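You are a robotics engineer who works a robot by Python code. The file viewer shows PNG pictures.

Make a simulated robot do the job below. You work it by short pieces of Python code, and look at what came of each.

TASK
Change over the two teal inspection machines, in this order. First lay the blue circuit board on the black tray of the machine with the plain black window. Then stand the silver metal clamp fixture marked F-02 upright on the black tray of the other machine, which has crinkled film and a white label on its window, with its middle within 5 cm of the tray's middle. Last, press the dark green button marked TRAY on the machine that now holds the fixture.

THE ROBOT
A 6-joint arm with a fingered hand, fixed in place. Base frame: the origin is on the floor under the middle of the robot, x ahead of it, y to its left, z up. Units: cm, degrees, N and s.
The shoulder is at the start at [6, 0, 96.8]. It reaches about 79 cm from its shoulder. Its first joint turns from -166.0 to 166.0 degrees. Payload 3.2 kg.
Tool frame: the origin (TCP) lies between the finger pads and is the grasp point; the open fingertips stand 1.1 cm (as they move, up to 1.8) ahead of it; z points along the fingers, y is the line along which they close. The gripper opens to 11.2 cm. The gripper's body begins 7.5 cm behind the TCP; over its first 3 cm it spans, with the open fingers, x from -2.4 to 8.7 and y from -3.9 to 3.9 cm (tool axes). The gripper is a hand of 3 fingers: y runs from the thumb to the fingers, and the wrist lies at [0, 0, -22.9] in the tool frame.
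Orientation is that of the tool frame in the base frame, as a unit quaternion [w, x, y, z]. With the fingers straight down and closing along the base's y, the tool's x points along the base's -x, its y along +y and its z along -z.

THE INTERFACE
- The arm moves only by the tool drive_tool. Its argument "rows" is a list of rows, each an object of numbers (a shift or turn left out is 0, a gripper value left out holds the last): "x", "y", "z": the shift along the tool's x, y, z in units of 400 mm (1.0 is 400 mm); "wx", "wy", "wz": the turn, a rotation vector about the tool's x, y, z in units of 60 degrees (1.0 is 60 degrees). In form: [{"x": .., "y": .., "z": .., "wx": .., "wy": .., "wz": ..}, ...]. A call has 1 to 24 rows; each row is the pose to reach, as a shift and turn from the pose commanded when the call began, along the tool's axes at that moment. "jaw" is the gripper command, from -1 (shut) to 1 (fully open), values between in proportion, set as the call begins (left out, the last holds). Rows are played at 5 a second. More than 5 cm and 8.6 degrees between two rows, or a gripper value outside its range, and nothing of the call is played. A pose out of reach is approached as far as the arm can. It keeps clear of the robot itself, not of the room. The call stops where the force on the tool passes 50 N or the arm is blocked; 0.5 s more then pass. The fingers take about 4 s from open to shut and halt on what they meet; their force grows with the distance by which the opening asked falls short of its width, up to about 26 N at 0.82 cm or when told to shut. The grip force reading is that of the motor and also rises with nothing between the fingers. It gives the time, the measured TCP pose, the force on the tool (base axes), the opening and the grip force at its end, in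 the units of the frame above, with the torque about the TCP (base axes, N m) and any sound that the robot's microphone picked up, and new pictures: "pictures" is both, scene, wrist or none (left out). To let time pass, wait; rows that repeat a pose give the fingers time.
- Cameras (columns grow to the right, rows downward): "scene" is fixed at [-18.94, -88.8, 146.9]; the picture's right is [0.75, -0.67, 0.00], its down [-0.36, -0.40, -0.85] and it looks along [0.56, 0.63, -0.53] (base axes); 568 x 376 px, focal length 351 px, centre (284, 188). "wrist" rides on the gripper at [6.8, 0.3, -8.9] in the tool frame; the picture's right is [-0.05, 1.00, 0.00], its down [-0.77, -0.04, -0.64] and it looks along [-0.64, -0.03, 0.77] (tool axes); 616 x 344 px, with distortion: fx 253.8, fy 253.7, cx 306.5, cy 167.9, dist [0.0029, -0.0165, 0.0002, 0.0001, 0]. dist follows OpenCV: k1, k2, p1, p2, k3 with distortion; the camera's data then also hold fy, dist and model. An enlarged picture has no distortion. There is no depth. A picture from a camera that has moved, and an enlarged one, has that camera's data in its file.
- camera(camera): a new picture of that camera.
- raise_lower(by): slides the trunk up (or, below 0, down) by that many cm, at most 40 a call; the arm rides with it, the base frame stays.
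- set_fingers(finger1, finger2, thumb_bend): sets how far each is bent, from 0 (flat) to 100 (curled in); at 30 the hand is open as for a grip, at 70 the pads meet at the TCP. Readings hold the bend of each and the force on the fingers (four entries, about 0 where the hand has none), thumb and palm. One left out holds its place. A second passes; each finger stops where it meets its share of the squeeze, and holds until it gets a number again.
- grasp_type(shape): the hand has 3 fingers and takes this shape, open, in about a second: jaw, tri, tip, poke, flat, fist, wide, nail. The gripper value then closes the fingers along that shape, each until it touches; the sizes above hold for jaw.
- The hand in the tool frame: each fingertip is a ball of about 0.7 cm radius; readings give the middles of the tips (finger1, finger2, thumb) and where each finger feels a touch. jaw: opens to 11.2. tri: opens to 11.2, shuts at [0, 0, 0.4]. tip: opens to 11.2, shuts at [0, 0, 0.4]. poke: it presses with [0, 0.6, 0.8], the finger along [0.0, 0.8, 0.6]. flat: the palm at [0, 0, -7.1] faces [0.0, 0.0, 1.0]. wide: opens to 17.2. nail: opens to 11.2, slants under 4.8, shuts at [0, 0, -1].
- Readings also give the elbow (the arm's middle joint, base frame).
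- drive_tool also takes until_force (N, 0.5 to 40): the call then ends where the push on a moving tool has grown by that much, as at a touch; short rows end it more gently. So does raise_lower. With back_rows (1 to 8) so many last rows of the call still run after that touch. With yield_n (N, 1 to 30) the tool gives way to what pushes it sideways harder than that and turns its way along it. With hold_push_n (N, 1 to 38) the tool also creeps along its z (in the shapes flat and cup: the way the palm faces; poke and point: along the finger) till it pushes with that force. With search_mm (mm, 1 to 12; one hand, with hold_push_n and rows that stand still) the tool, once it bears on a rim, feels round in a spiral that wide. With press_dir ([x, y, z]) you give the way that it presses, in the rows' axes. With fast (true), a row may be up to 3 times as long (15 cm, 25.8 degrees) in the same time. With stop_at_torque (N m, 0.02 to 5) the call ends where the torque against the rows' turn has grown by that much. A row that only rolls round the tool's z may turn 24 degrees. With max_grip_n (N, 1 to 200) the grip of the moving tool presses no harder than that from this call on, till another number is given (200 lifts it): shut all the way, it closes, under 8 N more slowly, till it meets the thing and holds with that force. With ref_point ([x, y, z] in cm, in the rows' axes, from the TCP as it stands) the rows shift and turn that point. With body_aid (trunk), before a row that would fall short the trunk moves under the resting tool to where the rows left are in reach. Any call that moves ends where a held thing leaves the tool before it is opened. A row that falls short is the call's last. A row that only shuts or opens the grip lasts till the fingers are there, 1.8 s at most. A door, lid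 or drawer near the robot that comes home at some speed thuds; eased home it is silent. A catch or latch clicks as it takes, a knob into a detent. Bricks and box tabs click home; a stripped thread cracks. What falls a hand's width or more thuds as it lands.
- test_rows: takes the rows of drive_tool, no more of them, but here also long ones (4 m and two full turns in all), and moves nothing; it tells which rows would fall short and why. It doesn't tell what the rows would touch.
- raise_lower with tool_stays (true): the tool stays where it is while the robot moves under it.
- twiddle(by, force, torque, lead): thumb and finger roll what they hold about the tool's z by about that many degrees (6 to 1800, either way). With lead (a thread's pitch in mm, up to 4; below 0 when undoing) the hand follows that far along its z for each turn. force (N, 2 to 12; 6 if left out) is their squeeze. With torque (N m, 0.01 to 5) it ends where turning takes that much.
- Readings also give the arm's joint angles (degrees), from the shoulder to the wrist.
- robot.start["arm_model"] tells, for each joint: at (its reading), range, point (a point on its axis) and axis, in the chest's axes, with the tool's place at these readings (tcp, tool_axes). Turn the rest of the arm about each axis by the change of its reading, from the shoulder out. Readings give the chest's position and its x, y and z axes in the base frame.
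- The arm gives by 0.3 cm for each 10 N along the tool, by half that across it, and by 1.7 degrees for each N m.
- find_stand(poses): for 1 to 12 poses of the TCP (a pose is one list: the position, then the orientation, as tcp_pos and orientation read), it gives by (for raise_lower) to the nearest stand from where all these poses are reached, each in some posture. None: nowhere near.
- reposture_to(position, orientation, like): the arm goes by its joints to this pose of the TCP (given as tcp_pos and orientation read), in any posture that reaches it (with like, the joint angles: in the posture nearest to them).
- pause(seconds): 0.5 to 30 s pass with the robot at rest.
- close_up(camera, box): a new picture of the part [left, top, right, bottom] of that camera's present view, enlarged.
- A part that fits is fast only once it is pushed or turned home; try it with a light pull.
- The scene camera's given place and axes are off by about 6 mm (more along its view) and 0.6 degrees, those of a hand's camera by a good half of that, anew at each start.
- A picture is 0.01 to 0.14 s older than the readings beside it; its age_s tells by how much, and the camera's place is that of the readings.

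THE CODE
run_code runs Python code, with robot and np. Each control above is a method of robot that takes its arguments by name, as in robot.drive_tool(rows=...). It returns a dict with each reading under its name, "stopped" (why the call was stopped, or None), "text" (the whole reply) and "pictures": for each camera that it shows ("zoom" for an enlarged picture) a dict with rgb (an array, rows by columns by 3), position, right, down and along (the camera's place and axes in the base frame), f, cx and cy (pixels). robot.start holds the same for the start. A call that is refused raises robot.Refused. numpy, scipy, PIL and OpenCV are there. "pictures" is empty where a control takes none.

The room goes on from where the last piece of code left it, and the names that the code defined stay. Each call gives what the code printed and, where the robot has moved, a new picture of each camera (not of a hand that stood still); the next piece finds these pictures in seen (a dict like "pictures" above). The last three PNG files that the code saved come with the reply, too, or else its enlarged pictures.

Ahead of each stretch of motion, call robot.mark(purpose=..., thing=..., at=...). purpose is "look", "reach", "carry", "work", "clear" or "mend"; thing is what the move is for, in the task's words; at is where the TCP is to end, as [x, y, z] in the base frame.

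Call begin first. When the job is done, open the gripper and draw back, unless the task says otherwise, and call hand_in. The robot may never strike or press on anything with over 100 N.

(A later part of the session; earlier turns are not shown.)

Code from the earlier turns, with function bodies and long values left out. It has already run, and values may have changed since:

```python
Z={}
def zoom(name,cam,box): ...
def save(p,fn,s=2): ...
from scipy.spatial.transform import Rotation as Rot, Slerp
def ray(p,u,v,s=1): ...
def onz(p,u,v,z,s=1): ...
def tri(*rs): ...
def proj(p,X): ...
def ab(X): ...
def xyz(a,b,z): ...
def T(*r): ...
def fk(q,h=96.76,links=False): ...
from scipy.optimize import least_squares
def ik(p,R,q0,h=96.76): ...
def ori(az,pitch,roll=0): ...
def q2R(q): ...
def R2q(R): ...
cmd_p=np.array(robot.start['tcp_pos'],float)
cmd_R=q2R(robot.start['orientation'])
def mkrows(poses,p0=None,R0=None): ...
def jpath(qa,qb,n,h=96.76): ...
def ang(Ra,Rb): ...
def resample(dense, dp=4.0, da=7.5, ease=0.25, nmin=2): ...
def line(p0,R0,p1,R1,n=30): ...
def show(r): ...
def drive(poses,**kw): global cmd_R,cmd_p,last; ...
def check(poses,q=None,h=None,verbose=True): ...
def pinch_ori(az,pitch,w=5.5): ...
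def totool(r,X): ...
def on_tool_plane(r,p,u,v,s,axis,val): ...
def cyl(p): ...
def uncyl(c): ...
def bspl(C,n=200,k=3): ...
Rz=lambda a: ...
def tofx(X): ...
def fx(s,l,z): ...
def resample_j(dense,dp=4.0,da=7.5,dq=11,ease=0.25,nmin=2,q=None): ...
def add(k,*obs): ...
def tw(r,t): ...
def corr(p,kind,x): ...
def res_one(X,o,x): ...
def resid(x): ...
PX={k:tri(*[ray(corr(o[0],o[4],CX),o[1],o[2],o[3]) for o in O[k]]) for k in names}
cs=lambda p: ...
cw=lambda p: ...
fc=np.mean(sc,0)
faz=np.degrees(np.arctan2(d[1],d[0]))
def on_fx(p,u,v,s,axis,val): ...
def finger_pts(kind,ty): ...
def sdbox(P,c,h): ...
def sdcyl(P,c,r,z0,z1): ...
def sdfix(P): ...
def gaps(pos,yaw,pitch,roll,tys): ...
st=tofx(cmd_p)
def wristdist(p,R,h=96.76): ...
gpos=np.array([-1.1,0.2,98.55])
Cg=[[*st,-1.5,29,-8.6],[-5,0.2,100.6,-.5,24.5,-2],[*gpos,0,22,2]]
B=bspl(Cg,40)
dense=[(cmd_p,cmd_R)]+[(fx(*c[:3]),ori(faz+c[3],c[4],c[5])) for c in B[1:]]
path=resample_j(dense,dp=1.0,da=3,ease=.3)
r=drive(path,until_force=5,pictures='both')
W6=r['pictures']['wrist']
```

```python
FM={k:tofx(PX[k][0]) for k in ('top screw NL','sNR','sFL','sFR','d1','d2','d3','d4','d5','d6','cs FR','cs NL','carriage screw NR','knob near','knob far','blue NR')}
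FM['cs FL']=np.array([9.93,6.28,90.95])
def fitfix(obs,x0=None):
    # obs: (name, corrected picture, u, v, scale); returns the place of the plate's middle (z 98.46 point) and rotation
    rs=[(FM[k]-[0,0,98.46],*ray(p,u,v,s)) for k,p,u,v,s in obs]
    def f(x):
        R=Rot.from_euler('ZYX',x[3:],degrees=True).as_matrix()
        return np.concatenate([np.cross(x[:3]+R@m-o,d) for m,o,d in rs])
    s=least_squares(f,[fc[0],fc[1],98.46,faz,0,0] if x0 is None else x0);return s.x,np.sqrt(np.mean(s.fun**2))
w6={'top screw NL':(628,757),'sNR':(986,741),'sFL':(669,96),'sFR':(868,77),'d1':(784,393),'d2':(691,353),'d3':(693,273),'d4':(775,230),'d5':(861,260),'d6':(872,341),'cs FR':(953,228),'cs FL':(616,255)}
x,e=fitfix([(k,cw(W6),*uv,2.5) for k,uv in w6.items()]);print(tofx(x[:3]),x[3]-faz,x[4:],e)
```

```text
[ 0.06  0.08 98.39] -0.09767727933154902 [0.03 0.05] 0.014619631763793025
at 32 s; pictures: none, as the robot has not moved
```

```python
gp=fx(-1.1,0.25,98.55);gR=ori(faz,22,-1.5)
path=resample(line(cmd_p,cmd_R,gp,gR),dp=1,da=2.5,ease=.3)
r=drive(path+[(gp,gR)]*8,jaw=-1,pictures='both');r7=r;W7=r['pictures']['wrist']
print(tofx(r['tcp_pos']),[tofx(tw(r,t)) for t in r['fingertips']],[tofx(tw(r,t)) for t in r.get('touch',[]) if t])
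save(W7,'a.png',2.5)
save(zoom('sG2','scene',[340,180,455,256]),'b.png',2.5)
```

```text
stopped None | time_s 34.1 | tcp_pos [43.44, -59.63, 98.46] | orientation [0.24, 0.754, -0.345, 0.505] | contact_force [0.0, 2.2, -0.2] | ft_torque [-0.16, -0.04, -0.07] | finger_gap 5.3 | grip_force 24.9 | bend [52.0, 52.0, 50.0] | finger forces [24.9, 21.5, 0.0, 0.1, 26.8, 0.0] | fingertips [[0.96, 3.26, 0.38], [-0.98, 3.23, 0.37], [-0.02, -3.51, 0.27]] | joint angles [61.3, 47.5, 0.0, 66.0, 92.7, 12.0, -13.9] | chest position [-0.06, 0.05, 96.76] | ab [-11.45 -72.88  98.46]
   mean force [-0.41, -0.17, 0.26]
   touch [[0.71, 3.31, 0.68], [-0.65, 3.31, 0.04], [-0.03, -3.1, 0.28]]
   joints allow a turn about the tool's z of [190.0, -160.0]
err [ 0.09 -0.21 -0.09] 0.64
[-0.88  0.19 98.46] [array([-0.14, -3.06, 99.25]), array([-0.88, -3.06, 97.46]), array([-0.66,  3.7 , 98.29])] [array([ 0.04, -3.11, 98.91]), array([-1.06, -3.13, 97.89]), array([-0.65,  3.29, 98.29])]
sG2 (376, 568, 3) {'position': array([-18.94, -88.8 , 146.9 ]), 'right': array([ 0.75, -0.67,  0.  ]), 'down': array([-0.36, -0.4 , -0.85]), 'along': array([ 0.56,  0.63, -0.53]), 'f': 1735.5, 'cx': -276.6, 'cy': 39.8, 'age_s': 0.02}
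at 34 s; pictures: scene, wrist, a.png, b.png
```

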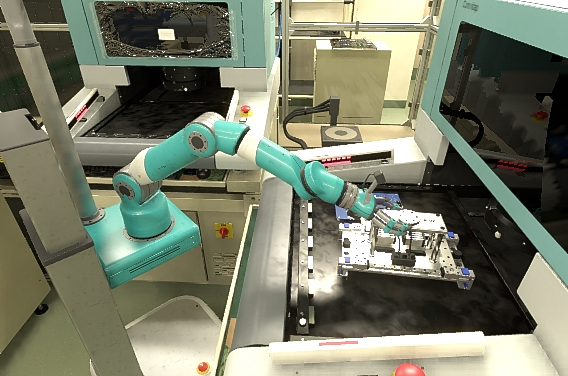

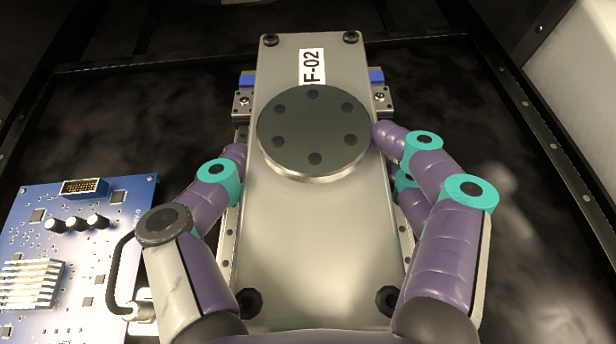

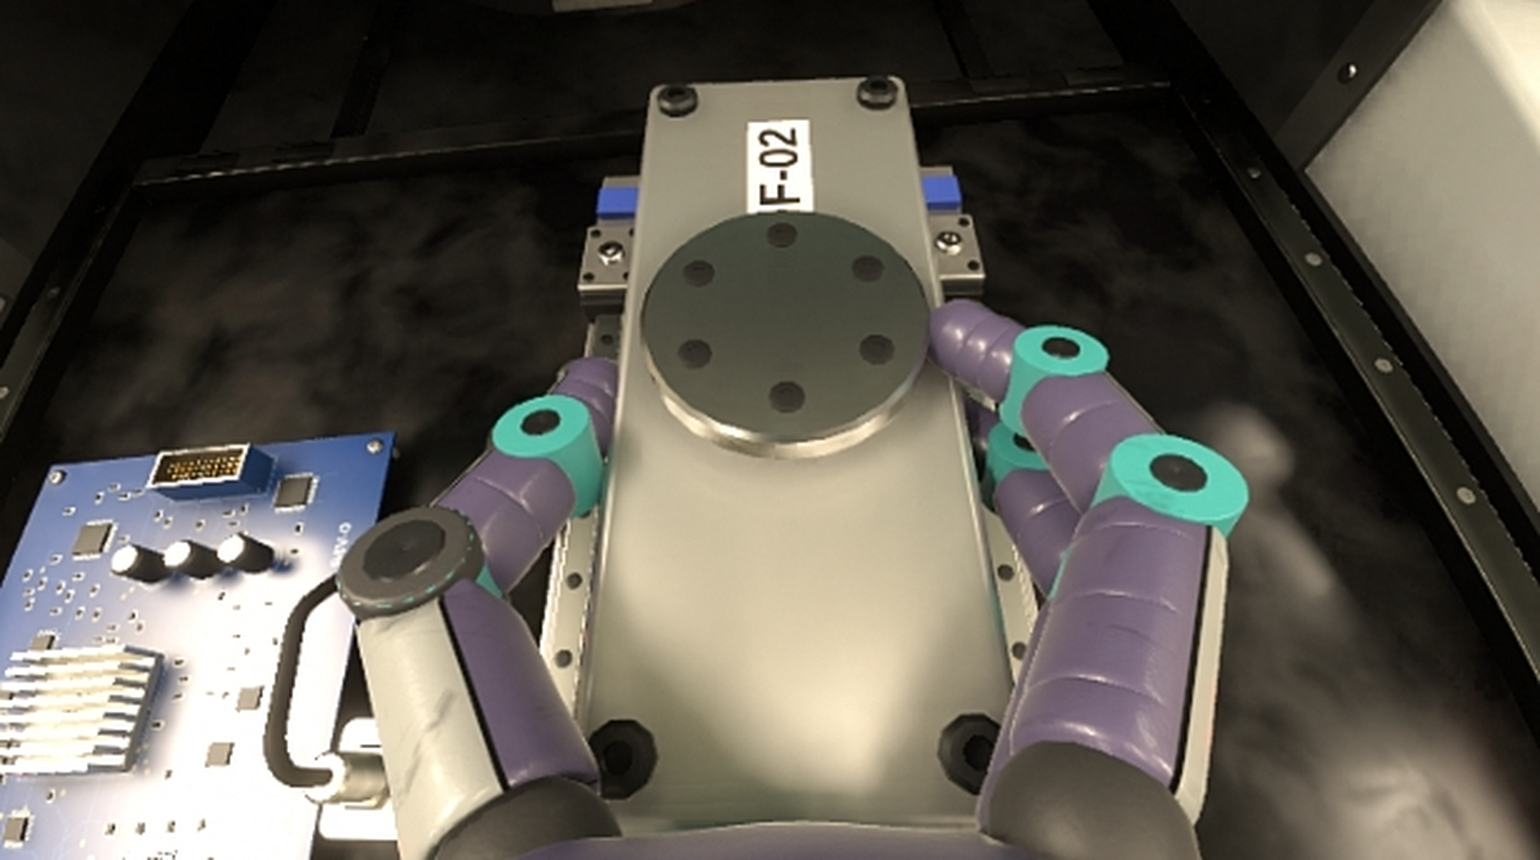

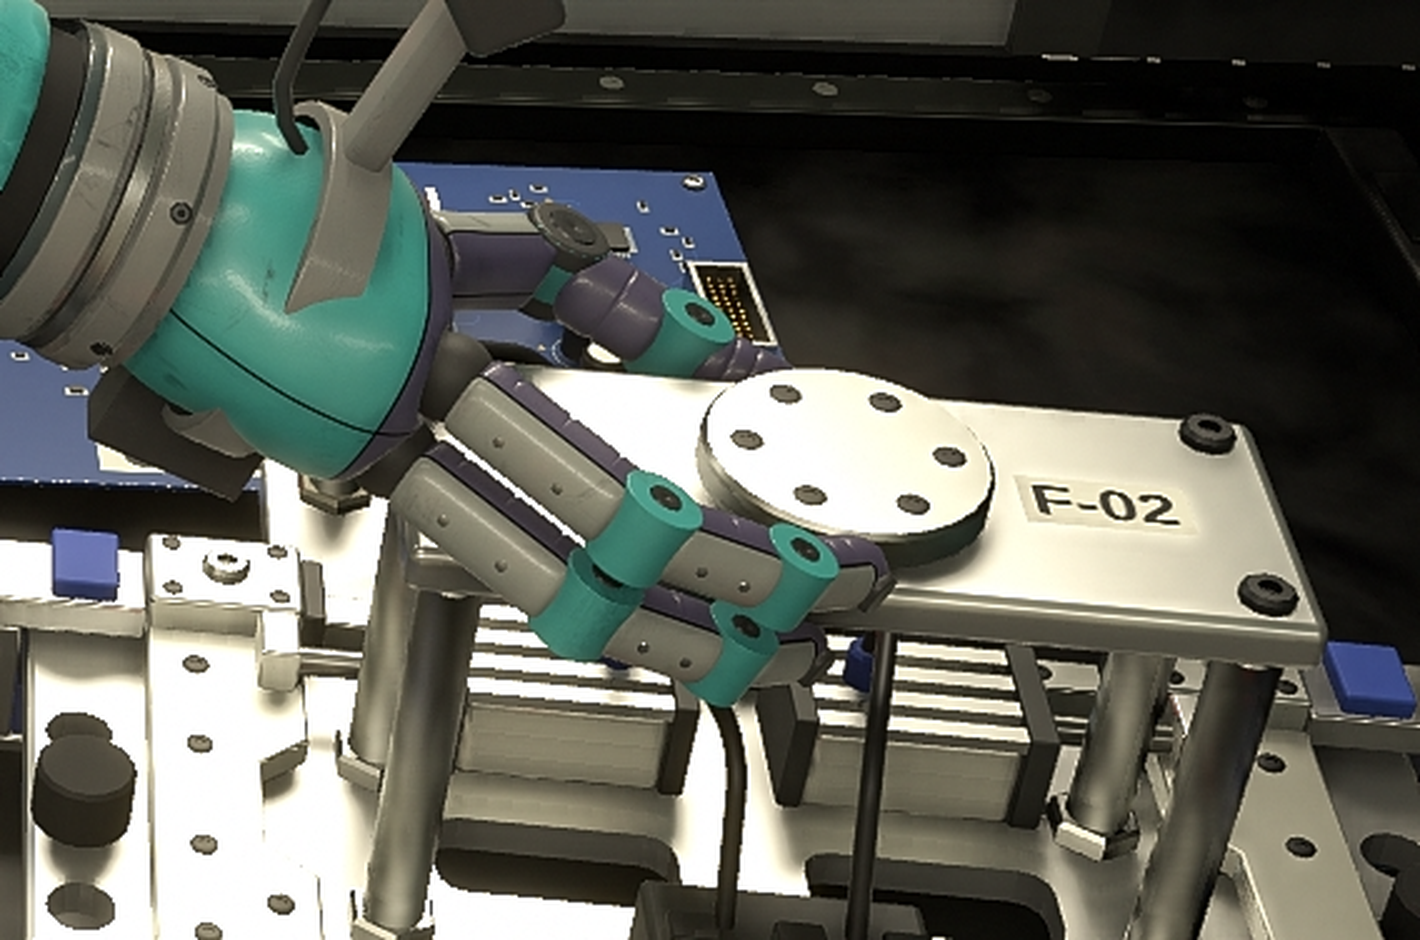

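```python
pA=uncyl([58.5,76.6,96.15])
robot.mark(purpose='carry',thing='clamp fixture F-02',at=[float(v) for v in pA])
p1=cmd_p+[0,0,2.2]
r=drive(resample(line(cmd_p,cmd_R,p1,cmd_R),dp=0.5,ease=.3),pictures='both');r8=r;W8=r['pictures']['wrist']
save(W8,'a.png',2.5)
save(zoom('sG3','scene',[325,180,490,290]),'b.png',2.5)
```

```text
stopped None | time_s 36.0 | tcp_pos [43.53, -59.73, 100.66] | orientation [0.236, 0.755, -0.347, 0.503] | contact_force [-0.5, 0.3, -21.5] | ft_torque [0.14, -0.29, 0.04] | finger_gap 4.69 | grip_force 26.6 | bend [54.0, 52.0, 52.0] | finger forces [18.6, 27.9, 0.1, 0.0, 24.0, 0.0] | fingertips [[0.96, 2.88, 0.38], [-0.94, 3.08, 0.5], [0.08, -3.18, 0.31]] | joint angles [61.4, 46.2, 0.0, 63.0, 68.7, 13.2, 10.2] | chest position [0.09, -0.1, 96.93] | ab [-11.46 -73.02 100.66]
   touch [[0.55, 2.9, 0.97], [-0.74, 3.08, 0.18], [0.09, -2.71, 0.39]]
   joints allow a turn about the tool's z of [170.0, -180.0]
err [ 0.18 -0.31 -0.09] 1.08
sG3 (376, 568, 3) {'position': array([-18.94, -88.8 , 146.9 ]), 'right': array([ 0.75, -0.67,  0.  ]), 'down': array([-0.36, -0.4 , -0.85]), 'along': array([ 0.56,  0.63, -0.53]), 'f': 1201.1, 'cx': -138.1, 'cy': 27.3, 'age_s': 0.044}
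at 36 s; pictures: scene, wrist, a.png, b.png
```

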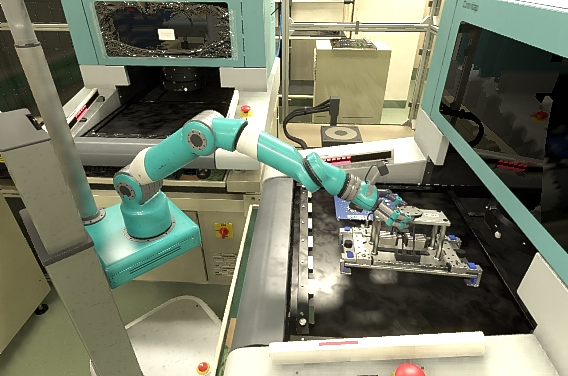

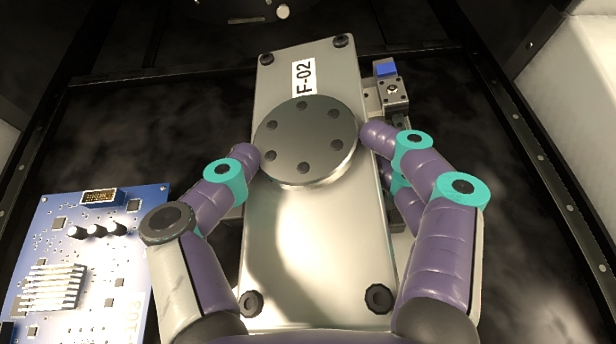

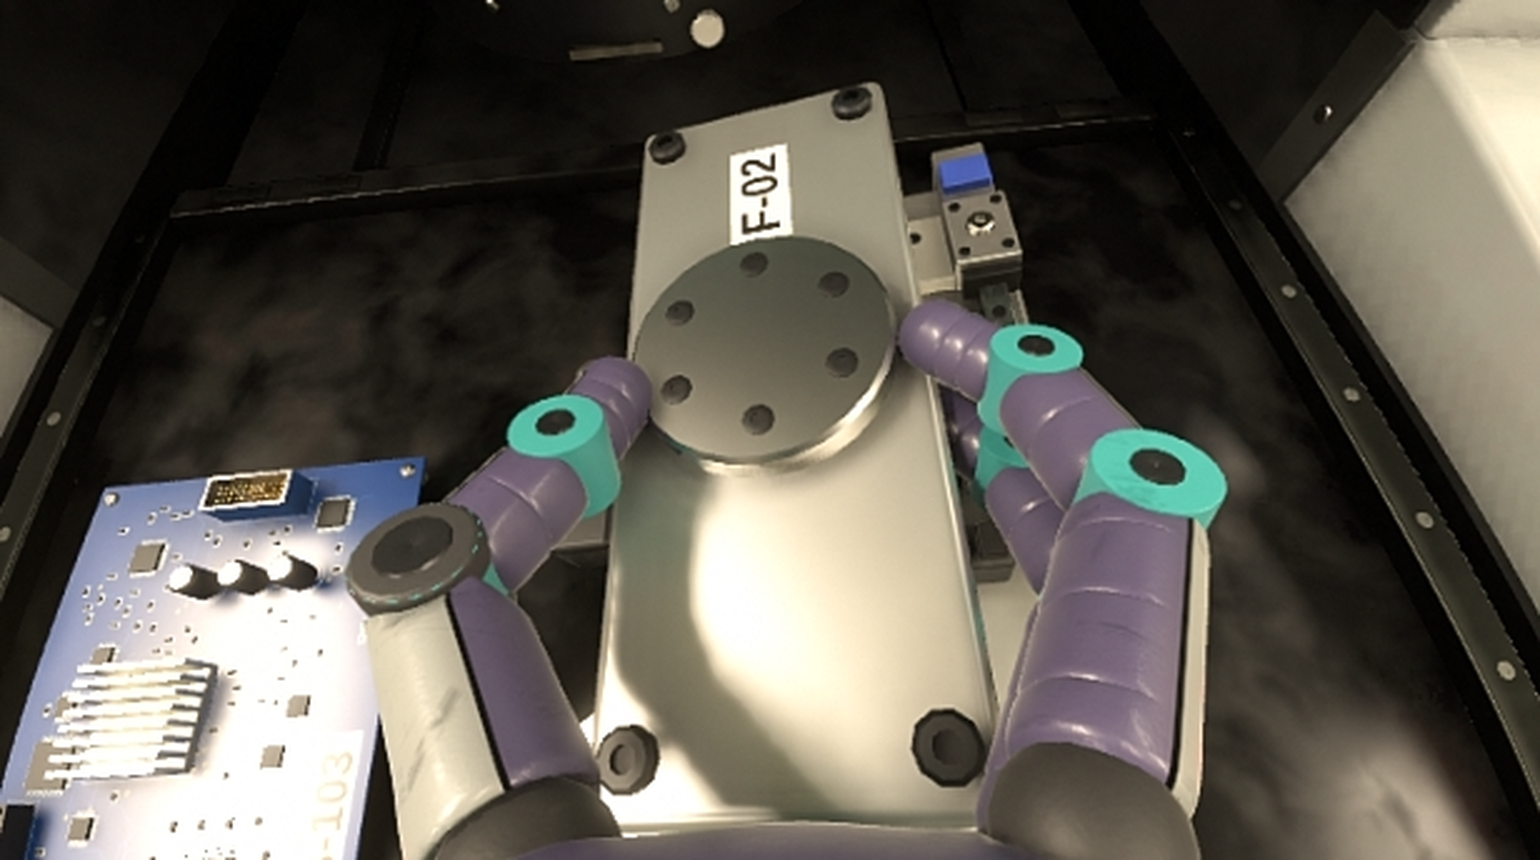

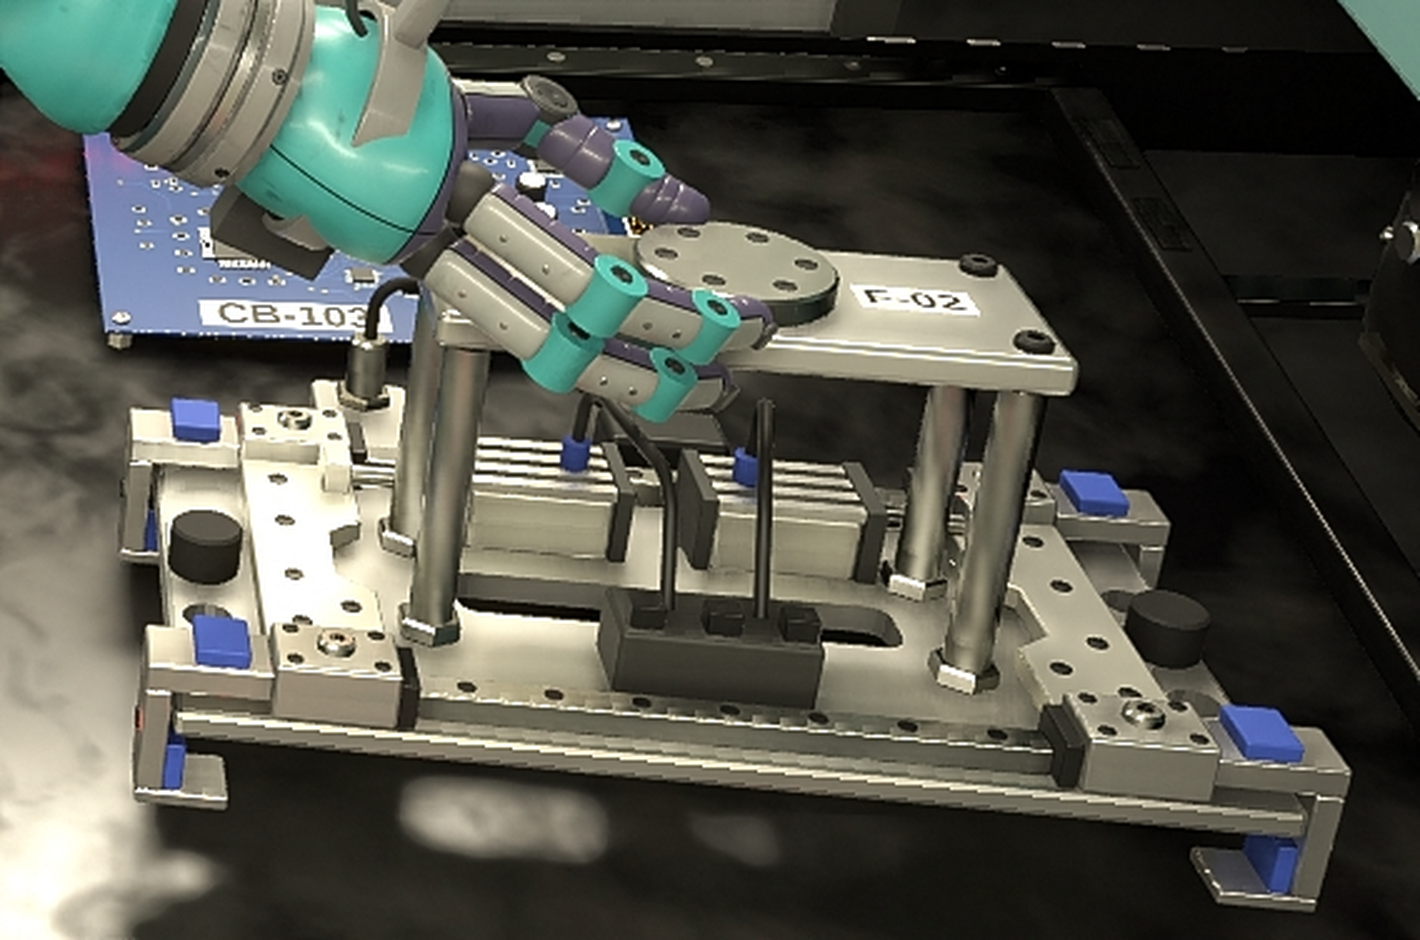

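```python
w8={'top screw NL':(623,762),'sNR':(946,745),'sFL':(665,145),'sFR':(851,97),'d1':(758,419),'d2':(677,389),'d3':(679,311),'d4':(754,264),'d5':(833,284),'d6':(841,361),'cs FR':(980,221)}
s8={'sFL':(979,261),'sFR':(1034,336),'cs FR':(1143,711),'cs NL':(295,417),'carriage screw NR':(337,641),'knob near':(204,530),'knob far':(1170,610)}
x8,e=fitfix([(k,cw(W8),*uv,2.5) for k,uv in w8.items()]+[(k,cs(Z['sG3']),*uv,2.5) for k,uv in s8.items()]);print(tofx(x8[:3]),x8[3]-faz,x8[4:],e)
R8=Rot.from_euler('ZYX',x8[3:],degrees=True).as_matrix()
for s_ in (-14.6,14.6):
    for l_ in (-7.2,7.2): print(s_,l_,tofx(x8[:3]+R8@[s_,l_,86.2-98.46]))
print([R8.T@(tw(r8,t)-x8[:3])+[0,0,98.46] for t in r8['fingertips']])
print([R8.T@(tw(r8,t)-x8[:3])+[0,0,98.46] for t in r8['touch']])
print(Rz(-faz)@r8['ft_torque'],Rz(-faz)@r8['contact_force'],tofx(r8['tcp_pos']))
for k,(u,v,z) in {'footL':(89,587,86.2),'footR':(996,681,86.2)}.items(): print(k,tofx(onz(cs(Z['sf']),u,v,z,2)))
print(r8['text'])
```

```text
[ 0.28  0.36 99.71] 1.4161447980199071 [  0.44 -11.94] 0.024317848592895968
-14.6 -7.2 [-14.16  -9.58  89.32]
-14.6 7.2 [-14.53   4.51  86.34]
14.6 -7.2 [15.03 -8.85 89.1 ]
14.6 7.2 [14.66  5.23 86.12]
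[array([-0.37, -3.32, 99.5 ]), array([-0.98, -3.15, 97.69]), array([-0.67,  2.78, 99.94])]
[array([ 0.02, -3.23, 98.91]), array([-1.2 , -3.2 , 97.99]), array([-0.6 ,  2.32, 99.83])]
[ 0.31 -0.08  0.04] [ -0.55  -0.19 -21.5 ] [ -0.74   0.19 100.66]
footL [-14.63  -7.41  86.2 ]
footR [14.76 -7.18 86.2 ]
time_s: 36.0
tcp_pos: [43.53, -59.73, 100.66]
orientation: [0.236, 0.755, -0.347, 0.503]
contact_force: [-0.5, 0.3, -21.5]
ft_torque: [0.14, -0.29, 0.04]
finger_gap: 4.69
grip_force: 26.6
shape: jaw
bend: [54.0, 52.0, 52.0]
finger forces: [18.6, 27.9, 0.1, 0.0, 24.0, 0.0]
fingertips: [[0.96, 2.88, 0.38], [-0.94, 3.08, 0.5], [0.08, -3.18, 0.31]]
touch: [[0.55, 2.9, 0.97], [-0.74, 3.08, 0.18], [0.09, -2.71, 0.39]]
joint angles: [61.4, 46.2, 0.0, 63.0, 68.7, 13.2, 10.2]
elbow: [17.01, -21.06, 114.7]
joints allow a turn about the tool's z of: [170.0, -180.0]
trunk travel left (down, up): [-45.1, 13.9]
chest position: [0.09, -0.1, 96.93]
chest axes: [[1.0, -0.0002, -0.0014], [0.0002, 1.0, 0.0018], [0.0014, -0.0018, 1.0]]
at 36 s; pictures: none, as the robot has not moved
```

```python
f0=x8[:3]+R8@[-14.6,7.25,86.2-98.46];f1=x8[:3]+R8@[14.6,7.25,86.2-98.46];piv=(f0+f1)/2
Rt=Rot.from_matrix(Rz(x8[3])@R8.T).as_rotvec()
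dense=[(piv+Rot.from_rotvec(Rt*t).apply(cmd_p-piv)+np.array([0,0,(86.15-piv[2])*t]),Rot.from_rotvec(Rt*t).as_matrix()@cmd_R) for t in np.linspace(0,1,30)]
path=resample(dense,dp=0.4,da=1.5,ease=.3);print(len(path));check(path[-1:])
robot.mark(purpose='mend',thing='clamp fixture F-02',at=[float(v) for v in path[-1][0]])
r=drive(path,until_force=27,pictures='both');r9=r;W9=r['pictures']['wrist']
save(W9,'a.png',2.5)
save(zoom('sG4','scene',[325,185,490,295]),'b.png',2.5)
```

```text
12
[-14.25 -72.37  99.4 ] [66. 49.  0. 61. 78. 23.  4.] 0.0
stopped None | time_s 38.7 | tcp_pos [41.29, -61.51, 99.8] | orientation [0.148, 0.72, -0.402, 0.545] | contact_force [4.0, -4.3, -5.4] | ft_torque [0.67, -0.99, 0.02] | finger_gap 4.29 | grip_force 26.0 | bend [56.0, 53.0, 53.0] | finger forces [13.5, 32.4, 0.0, 0.0, 29.6, 0.0] | fingertips [[0.95, 2.63, 0.41], [-1.01, 2.97, 0.5], [-0.02, -2.8, 0.22]] | joint angles [66.9, 49.7, 0.0, 59.2, 74.1, 24.7, 9.6] | chest position [0.04, -0.05, 96.84] | ab [-14.3  -72.69  99.8 ]
   touch [[0.56, 2.71, 1.09], [-0.68, 2.91, 0.29], [-0.36, -2.77, 0.64]]
   joints allow a turn about the tool's z of [160.0, -180.0]
err [ 0.2  -0.26  0.4 ] 2.47
sG4 (376, 568, 3) {'position': array([-18.94, -88.8 , 146.9 ]), 'right': array([ 0.75, -0.67,  0.  ]), 'down': array([-0.36, -0.4 , -0.85]), 'along': array([ 0.56,  0.63, -0.53]), 'f': 1201.1, 'cx': -138.1, 'cy': 10.3, 'age_s': 0.037}
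at 39 s; pictures: scene, wrist, a.png, b.png
```

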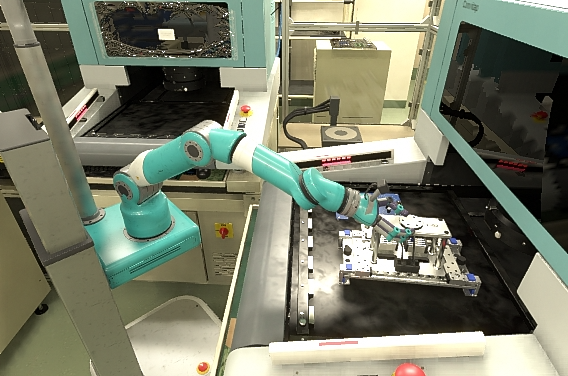

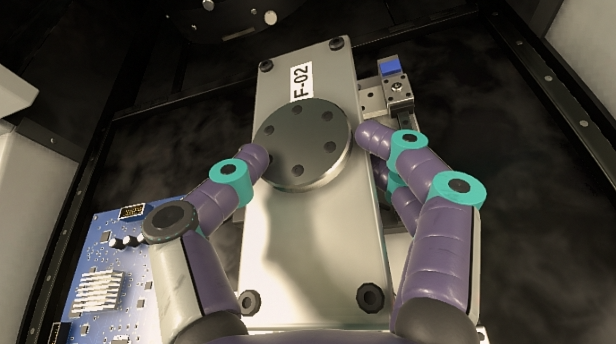

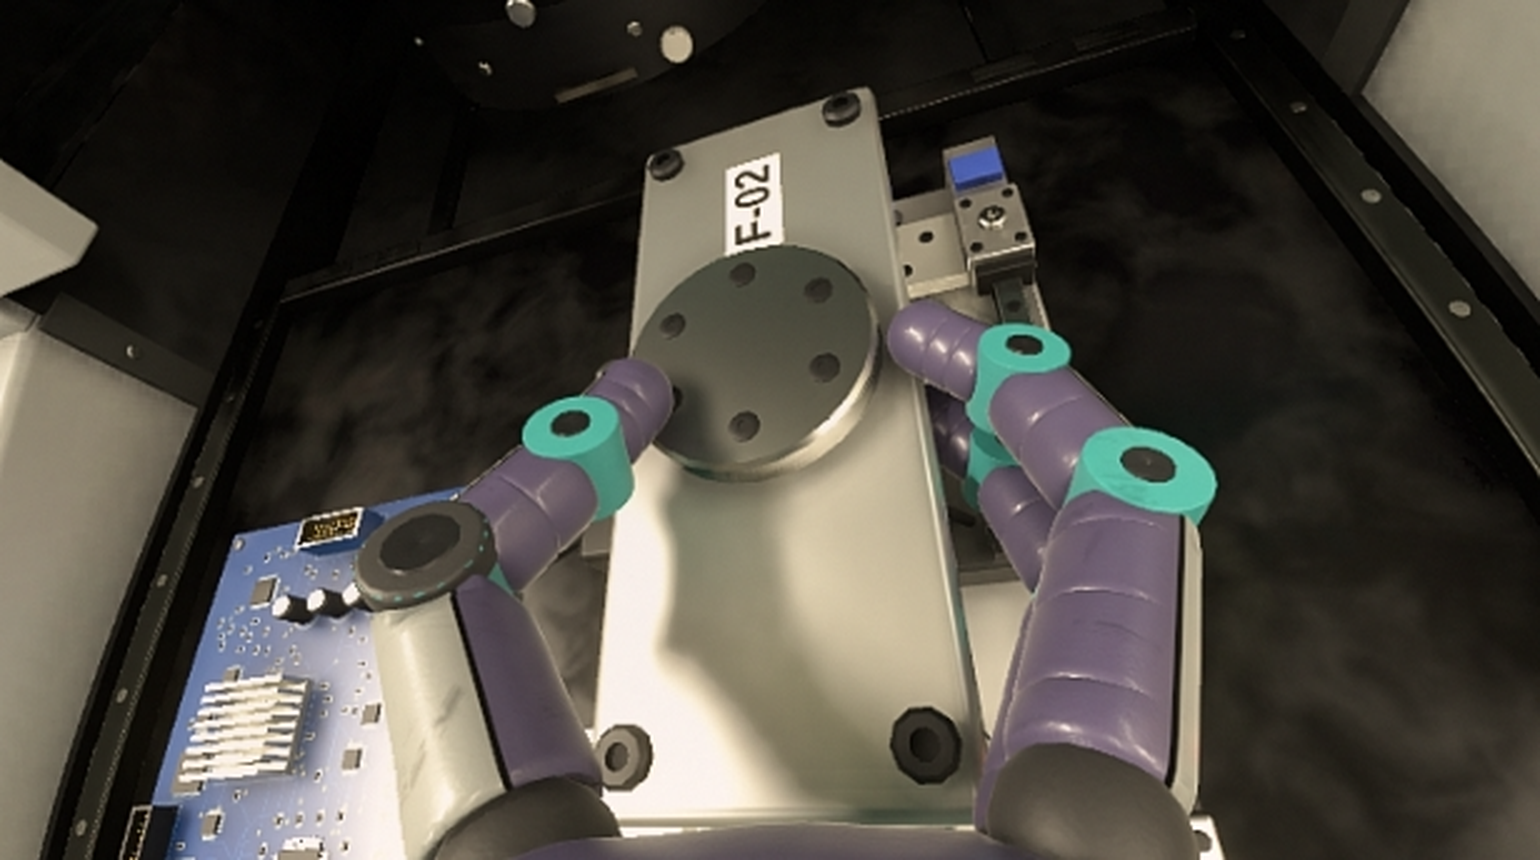

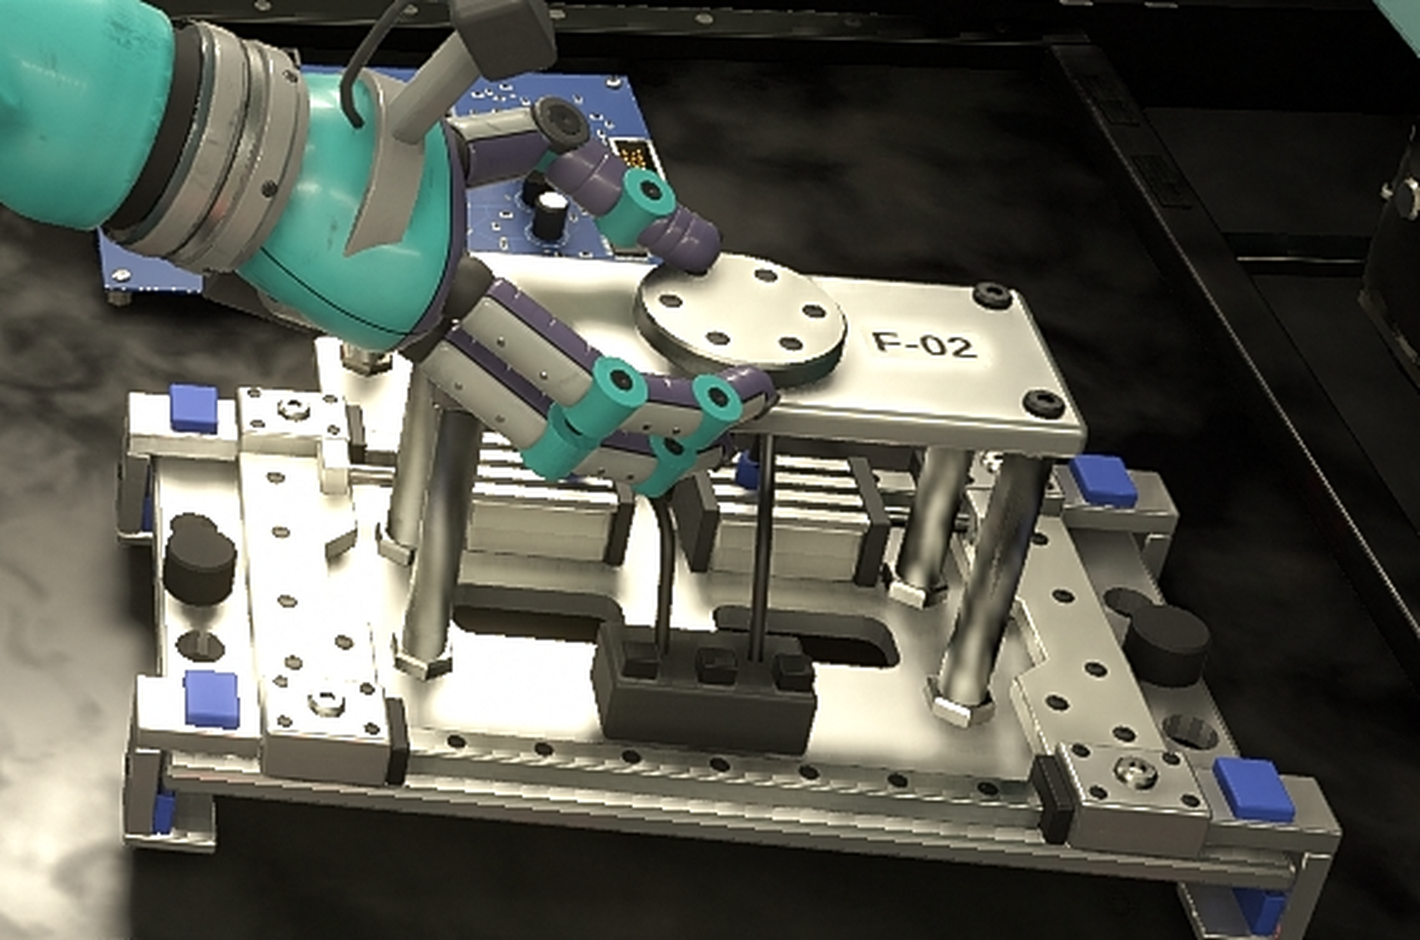

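```python
w9={'top screw NL':(620,757),'sNR':(925,744),'sFL':(663,162),'sFR':(840,104),'d1':(744,425),'d3':(672,325),'d4':(742,274),'d5':(818,290),'d6':(824,367),'cs FR':(992,214)}
s9={'sFL':(993,290),'sFR':(1044,399),'cs FR':(1136,770),'cs NL':(294,408),'carriage screw NR':(326,700),'knob near':(201,560),'knob far':(1171,633)}
x9,e=fitfix([(k,cw(W9),*uv,2.5) for k,uv in w9.items()]+[(k,cs(Z['sG4']),*uv,2.5) for k,uv in s9.items()]);print(tofx(x9[:3]),x9[3]-faz,x9[4:],e)
for nm,rr,pp,pts in (('7',r7,W7,{'th pip':(404,547,.9),'th dip':(540,422,.77),'f1 pip':(1179,472,1.7),'f1 dip':(1060,347,1.63)}),
  ('8',r8,W8,{'th pip':(414,544,.9),'th dip':(555,421,.77),'f1 pip':(1158,466,1.7),'f1 dip':(1036,345,1.63)}),
  ('9',r9,W9,{'th pip':(420,542,.9),'th dip':(569,423,.77),'f1 pip':(1149,464,1.7),'f1 dip':(1023,344,1.63)})):
    print(nm,rr['fingertips'],{k:on_tool_plane(rr,cw(pp),u,v,2.5,0,x)[1:] for k,(u,v,x) in pts.items()})
def finger_pts(kind,ty):
    if kind=='th':
        T_=[.8,1.95,2.8,3.5,4.29,5.26,6.3];D=[1.7,2.7,3.55,4.15,4.6,5.32,5.9];Pp=[3.6,4.2,4.65,4.9,5.0,5.05,4.7];x=0;sg=-1;rad=np.array([.85,.8,.73])
    else:
        T_=[.7,2.1,2.63,3.26,4.2,5.1,6.2];D=[2.1,3.35,3.85,4.45,5.0,5.5,6.06];Pp=[4.0,4.5,4.65,4.95,5.0,5.05,5.0];x=1 if kind=='f1' else -1;sg=1;rad=np.array([.75,.7,.66])
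    dy=np.interp(ty,T_,D);py=np.interp(ty,T_,Pp)
    pz=-7.5+np.sqrt(4.08**2-(py-2.6)**2);dz=pz+np.sqrt(2.9**2-(py-dy)**2)
    return np.array([[x,sg*2.6,-7.5],[x,sg*py,pz],[x,sg*dy,dz],[x,sg*ty,.4]]),rad-SOFT
SOFT=.2
for tyt,tyf in ((2.2,2.3),(2.5,2.5)):
  tys={'th':tyt,'f2':tyf,'f1':3.9}
  for pitch in (20,22,24,26):
    for s0 in (-1.7,-1.0):
        def f(x):
            g=gaps(np.array([s0,x[2],x[0]]),-1.5,pitch,x[1],tys)
            R=ori(-1.5,pitch,x[1]);mid=(R@[-.5,0,-1])[1]+x[2]
            return [g['th tip'][0],g['f2 tip'][0],mid]
        s=least_squares(f,[97.2,-6,0],bounds=([96,-20,-1],[98.1,5,1]),x_scale=[.1,1,.1])
        g=gaps(np.array([s0,s.x[2],s.x[0]]),-1.5,pitch,s.x[1],tys)
        print(tyt,pitch,s0,s.x,'R %.1f'%(55.8+22.9*np.cos(np.radians(pitch))-s0),' '.join('%s %.2f@%.1f'%(k,v[0],v[1][0]) for k,v in g.items()))
```

```text
[ 0.26 -2.21 98.85] 1.7050900231256847 [ 0.35 -3.89] 0.06082865629224597
7 [[0.96, 3.26, 0.38], [-0.98, 3.23, 0.37], [-0.02, -3.51, 0.27]] {'th pip': array([-4.69, -4.34]), 'th dip': array([-3.71, -1.75]), 'f1 pip': array([ 4.68, -4.28]), 'f1 dip': array([ 4.33, -1.5 ])}
8 [[0.96, 2.88, 0.38], [-0.94, 3.08, 0.5], [0.08, -3.18, 0.31]] {'th pip': array([-4.6 , -4.19]), 'th dip': array([-3.51, -1.65]), 'f1 pip': array([ 4.35, -4.05]), 'f1 dip': array([ 3.86, -1.33])}
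9 [[0.95, 2.63, 0.41], [-1.01, 2.97, 0.5], [-0.02, -2.8, 0.22]] {'th pip': array([-4.64, -4.  ]), 'th dip': array([-3.32, -1.46]), 'f1 pip': array([ 4.55, -3.82]), 'f1 dip': array([ 3.93, -0.98])}
2.2 20 -1.7 [ 97.47 -12.87   0.08] R 79.0 th prox -0.48@-7.8 th tip -0.00@-3.7 f2 prox -0.11@-7.5 f2 tip 0.00@-3.0 f1 prox 1.55@-6.6 f1 tip -0.06@-0.8 palm 0.79@-8.6 block 2.97@-10.8
2.2 20 -1.0 [ 97.47 -12.87   0.08] R 78.3 th prox -0.49@-7.2 th tip -0.00@-3.0 f2 prox -0.19@-7.1 f2 tip 0.00@-2.3 f1 prox 1.61@-6.3 f1 tip -0.06@-0.1 palm 0.13@-8.0 block 2.27@-10.1
2.2 22 -1.7 [ 97.41 -13.14   0.08] R 78.7 th prox -0.40@-7.7 th tip -0.00@-3.7 f2 prox 0.03@-7.3 f2 tip 0.00@-3.0 f1 prox 1.67@-6.5 f1 tip -0.09@-0.7 palm 0.80@-8.6 block 2.93@-10.8
2.2 22 -1.0 [ 97.41 -13.14   0.08] R 78.0 th prox -0.40@-7.0 th tip -0.00@-3.0 f2 prox -0.06@-7.0 f2 tip 0.00@-2.3 f1 prox 1.76@-6.2 f1 tip -0.09@-0.0 palm 0.16@-8.0 block 2.23@-10.1
2.2 24 -1.7 [ 97.35 -13.45   0.09] R 78.4 th prox -0.31@-7.5 th tip -0.00@-3.8 f2 prox 0.14@-7.2 f2 tip 0.00@-3.0 f1 prox 1.80@-6.3 f1 tip -0.11@-0.7 palm 0.81@-8.6 block 2.87@-10.7
2.2 24 -1.0 [ 97.35 -13.45   0.09] R 77.7 th prox -0.31@-6.8 th tip -0.00@-3.1 f2 prox 0.09@-6.8 f2 tip 0.00@-2.3 f1 prox 1.85@-4.7 f1 tip -0.11@0.0 palm 0.18@-8.0 block 2.17@-10.0
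2.2 26 -1.7 [ 97.29 -13.77   0.09] R 78.1 th prox -0.23@-7.3 th tip -0.00@-3.9 f2 prox 0.23@-7.1 f2 tip 0.00@-3.0 f1 prox 1.92@-5.1 f1 tip -0.12@-0.6 palm 0.82@-8.6 block 2.83@-10.7
2.2 26 -1.0 [ 97.29 -13.77   0.09] R 77.4 th prox -0.23@-6.6 th tip -0.00@-3.2 f2 prox 0.24@-6.8 f2 tip 0.00@-2.3 f1 prox 1.92@-4.4 f1 tip -0.12@0.1 palm 0.21@-8.1 block 2.13@-10.0
2.5 20 -1.7 [ 97.61 -12.27   0.08] R 79.0 th prox -0.34@-7.9 th tip -0.00@-3.3 f2 prox 0.01@-7.6 f2 tip 0.00@-2.6 f1 prox 1.65@-6.6 f1 tip 0.01@-0.8 palm 0.84@-8.6 block 2.97@-10.8
2.5 20 -1.0 [ 97.61 -12.27   0.08] R 78.3 th prox -0.34@-7.2 th tip -0.00@-2.6 f2 prox -0.08@-7.1 f2 tip 0.00@-1.9 f1 prox 1.72@-6.3 f1 tip 0.01@-0.1 palm 0.19@-8.0 block 2.27@-10.1
2.5 22 -1.7 [ 97.57 -12.57   0.08] R 78.7 th prox -0.23@-7.6 th tip -0.00@-3.4 f2 prox 0.16@-7.3 f2 tip 0.00@-2.6 f1 prox 1.80@-6.5 f1 tip -0.03@-0.7 palm 0.85@-8.6 block 2.93@-10.8
2.5 22 -1.0 [ 97.57 -12.57   0.08] R 78.0 th prox -0.23@-6.9 th tip -0.00@-2.7 f2 prox 0.07@-7.0 f2 tip 0.00@-1.9 f1 prox 1.88@-6.2 f1 tip -0.03@-0.0 palm 0.22@-8.1 block 2.23@-10.1
2.5 24 -1.7 [ 97.52 -12.89   0.08] R 78.4 th prox -0.13@-7.4 th tip -0.00@-3.4 f2 prox 0.27@-7.2 f2 tip 0.00@-2.6 f1 prox 1.94@-6.3 f1 tip -0.06@-0.7 palm 0.88@-8.7 block 2.89@-10.7
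2.5 24 -1.0 [ 97.52 -12.89   0.08] R 77.7 th prox -0.13@-6.7 th tip -0.00@-2.7 f2 prox 0.23@-6.9 f2 tip 0.00@-1.9 f1 prox 1.98@-4.8 f1 tip -0.06@0.0 palm 0.25@-8.1 block 2.19@-10.0
2.5 26 -1.7 [ 97.48 -13.22   0.09] R 78.1 th prox -0.04@-7.2 th tip -0.00@-3.5 f2 prox 0.38@-7.1 f2 tip 0.00@-2.6 f1 prox 2.07@-5.1 f1 tip -0.09@-0.6 palm 0.91@-8.7 block 2.86@-10.7
2.5 26 -1.0 [ 97.48 -13.22   0.09] R 77.4 th prox -0.04@-6.5 th tip -0.00@-2.8 f2 prox 0.39@-6.7 f2 tip 0.00@-1.9 f1 prox 2.07@-4.4 f1 tip -0.09@0.1 palm 0.29@-8.1 block 2.17@-10.0
at 39 s; pictures: none, as the robot has not moved
```

```python
p1=cmd_p+Rz(x9[3])@np.array([0,-0.85,-0.35])
robot.mark(purpose='mend',thing='clamp fixture F-02',at=[float(v) for v in p1])
r=drive(resample(line(cmd_p,cmd_R,p1,cmd_R),dp=0.25,ease=.3),max_grip_n=4)
r=drive([(cmd_p,cmd_R)],jaw=0.52,pictures='both');r10=r;W10=r['pictures']['wrist']
save(W10,'a.png',2.5)
save(zoom('sG5','scene',[328,190,493,300]),'b.png',2.5)
```

```text
stopped None | time_s 40.3 | tcp_pos [40.19, -62.05, 99.79] | orientation [0.162, 0.726, -0.393, 0.541] | contact_force [-2.4, -1.2, 2.9] | ft_torque [0.05, -0.07, 0.01] | finger_gap 3.77 | grip_force 4.0 | bend [59.0, 54.0, 56.0] | finger forces [0.0, 3.8, 0.0, 0.0, 4.3, 0.1] | fingertips [[0.99, 2.27, 0.4], [-1.02, 2.89, 0.52], [-0.03, -2.56, 0.28]] | joint angles [67.7, 49.9, 0.0, 58.7, 72.9, 24.8, 8.5] | chest position [-0.03, 0.04, 96.91] | ab [-15.46 -72.29  99.79]
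   touch [None, [-1.12, 2.42, 0.6], [-0.48, -2.76, 0.99]]
   joints allow a turn about the tool's z of [160.0, -180.0]
err [-0.27 -0.23  0.74] 0.43
stopped None | time_s 42.1 | tcp_pos [40.22, -61.86, 99.79] | orientation [0.162, 0.726, -0.393, 0.541] | contact_force [-0.1, -0.6, 0.5] | ft_torque [0.0, 0.02, 0.0] | finger_gap 8.34 | grip_force 0.0 | bend [40.0, 40.0, 41.0] | finger forces [0.0, 0.1, 0.1, 0.0, 0.1, 0.1] | fingertips [[1.03, 4.85, 0.41], [-1.0, 4.86, 0.53], [0.0, -5.06, 0.41]] | joint angles [67.7, 49.8, 0.0, 58.8, 73.0, 24.7, 8.4] | chest position [0.02, 0.04, 96.9] | ab [-15.3  -72.18  99.79]
   mean force [-0.64, -0.89, 0.88]
   joints allow a turn about the tool's z of [160.0, -180.0]
err [-0.24 -0.04  0.74] 0.43
sG5 (376, 568, 3) {'position': array([-18.94, -88.8 , 146.9 ]), 'right': array([ 0.75, -0.67,  0.  ]), 'down': array([-0.36, -0.4 , -0.85]), 'along': array([ 0.56,  0.63, -0.53]), 'f': 1201.1, 'cx': -148.4, 'cy': -6.8, 'age_s': 0.026}
at 42 s; pictures: scene, wrist, a.png, b.png
```

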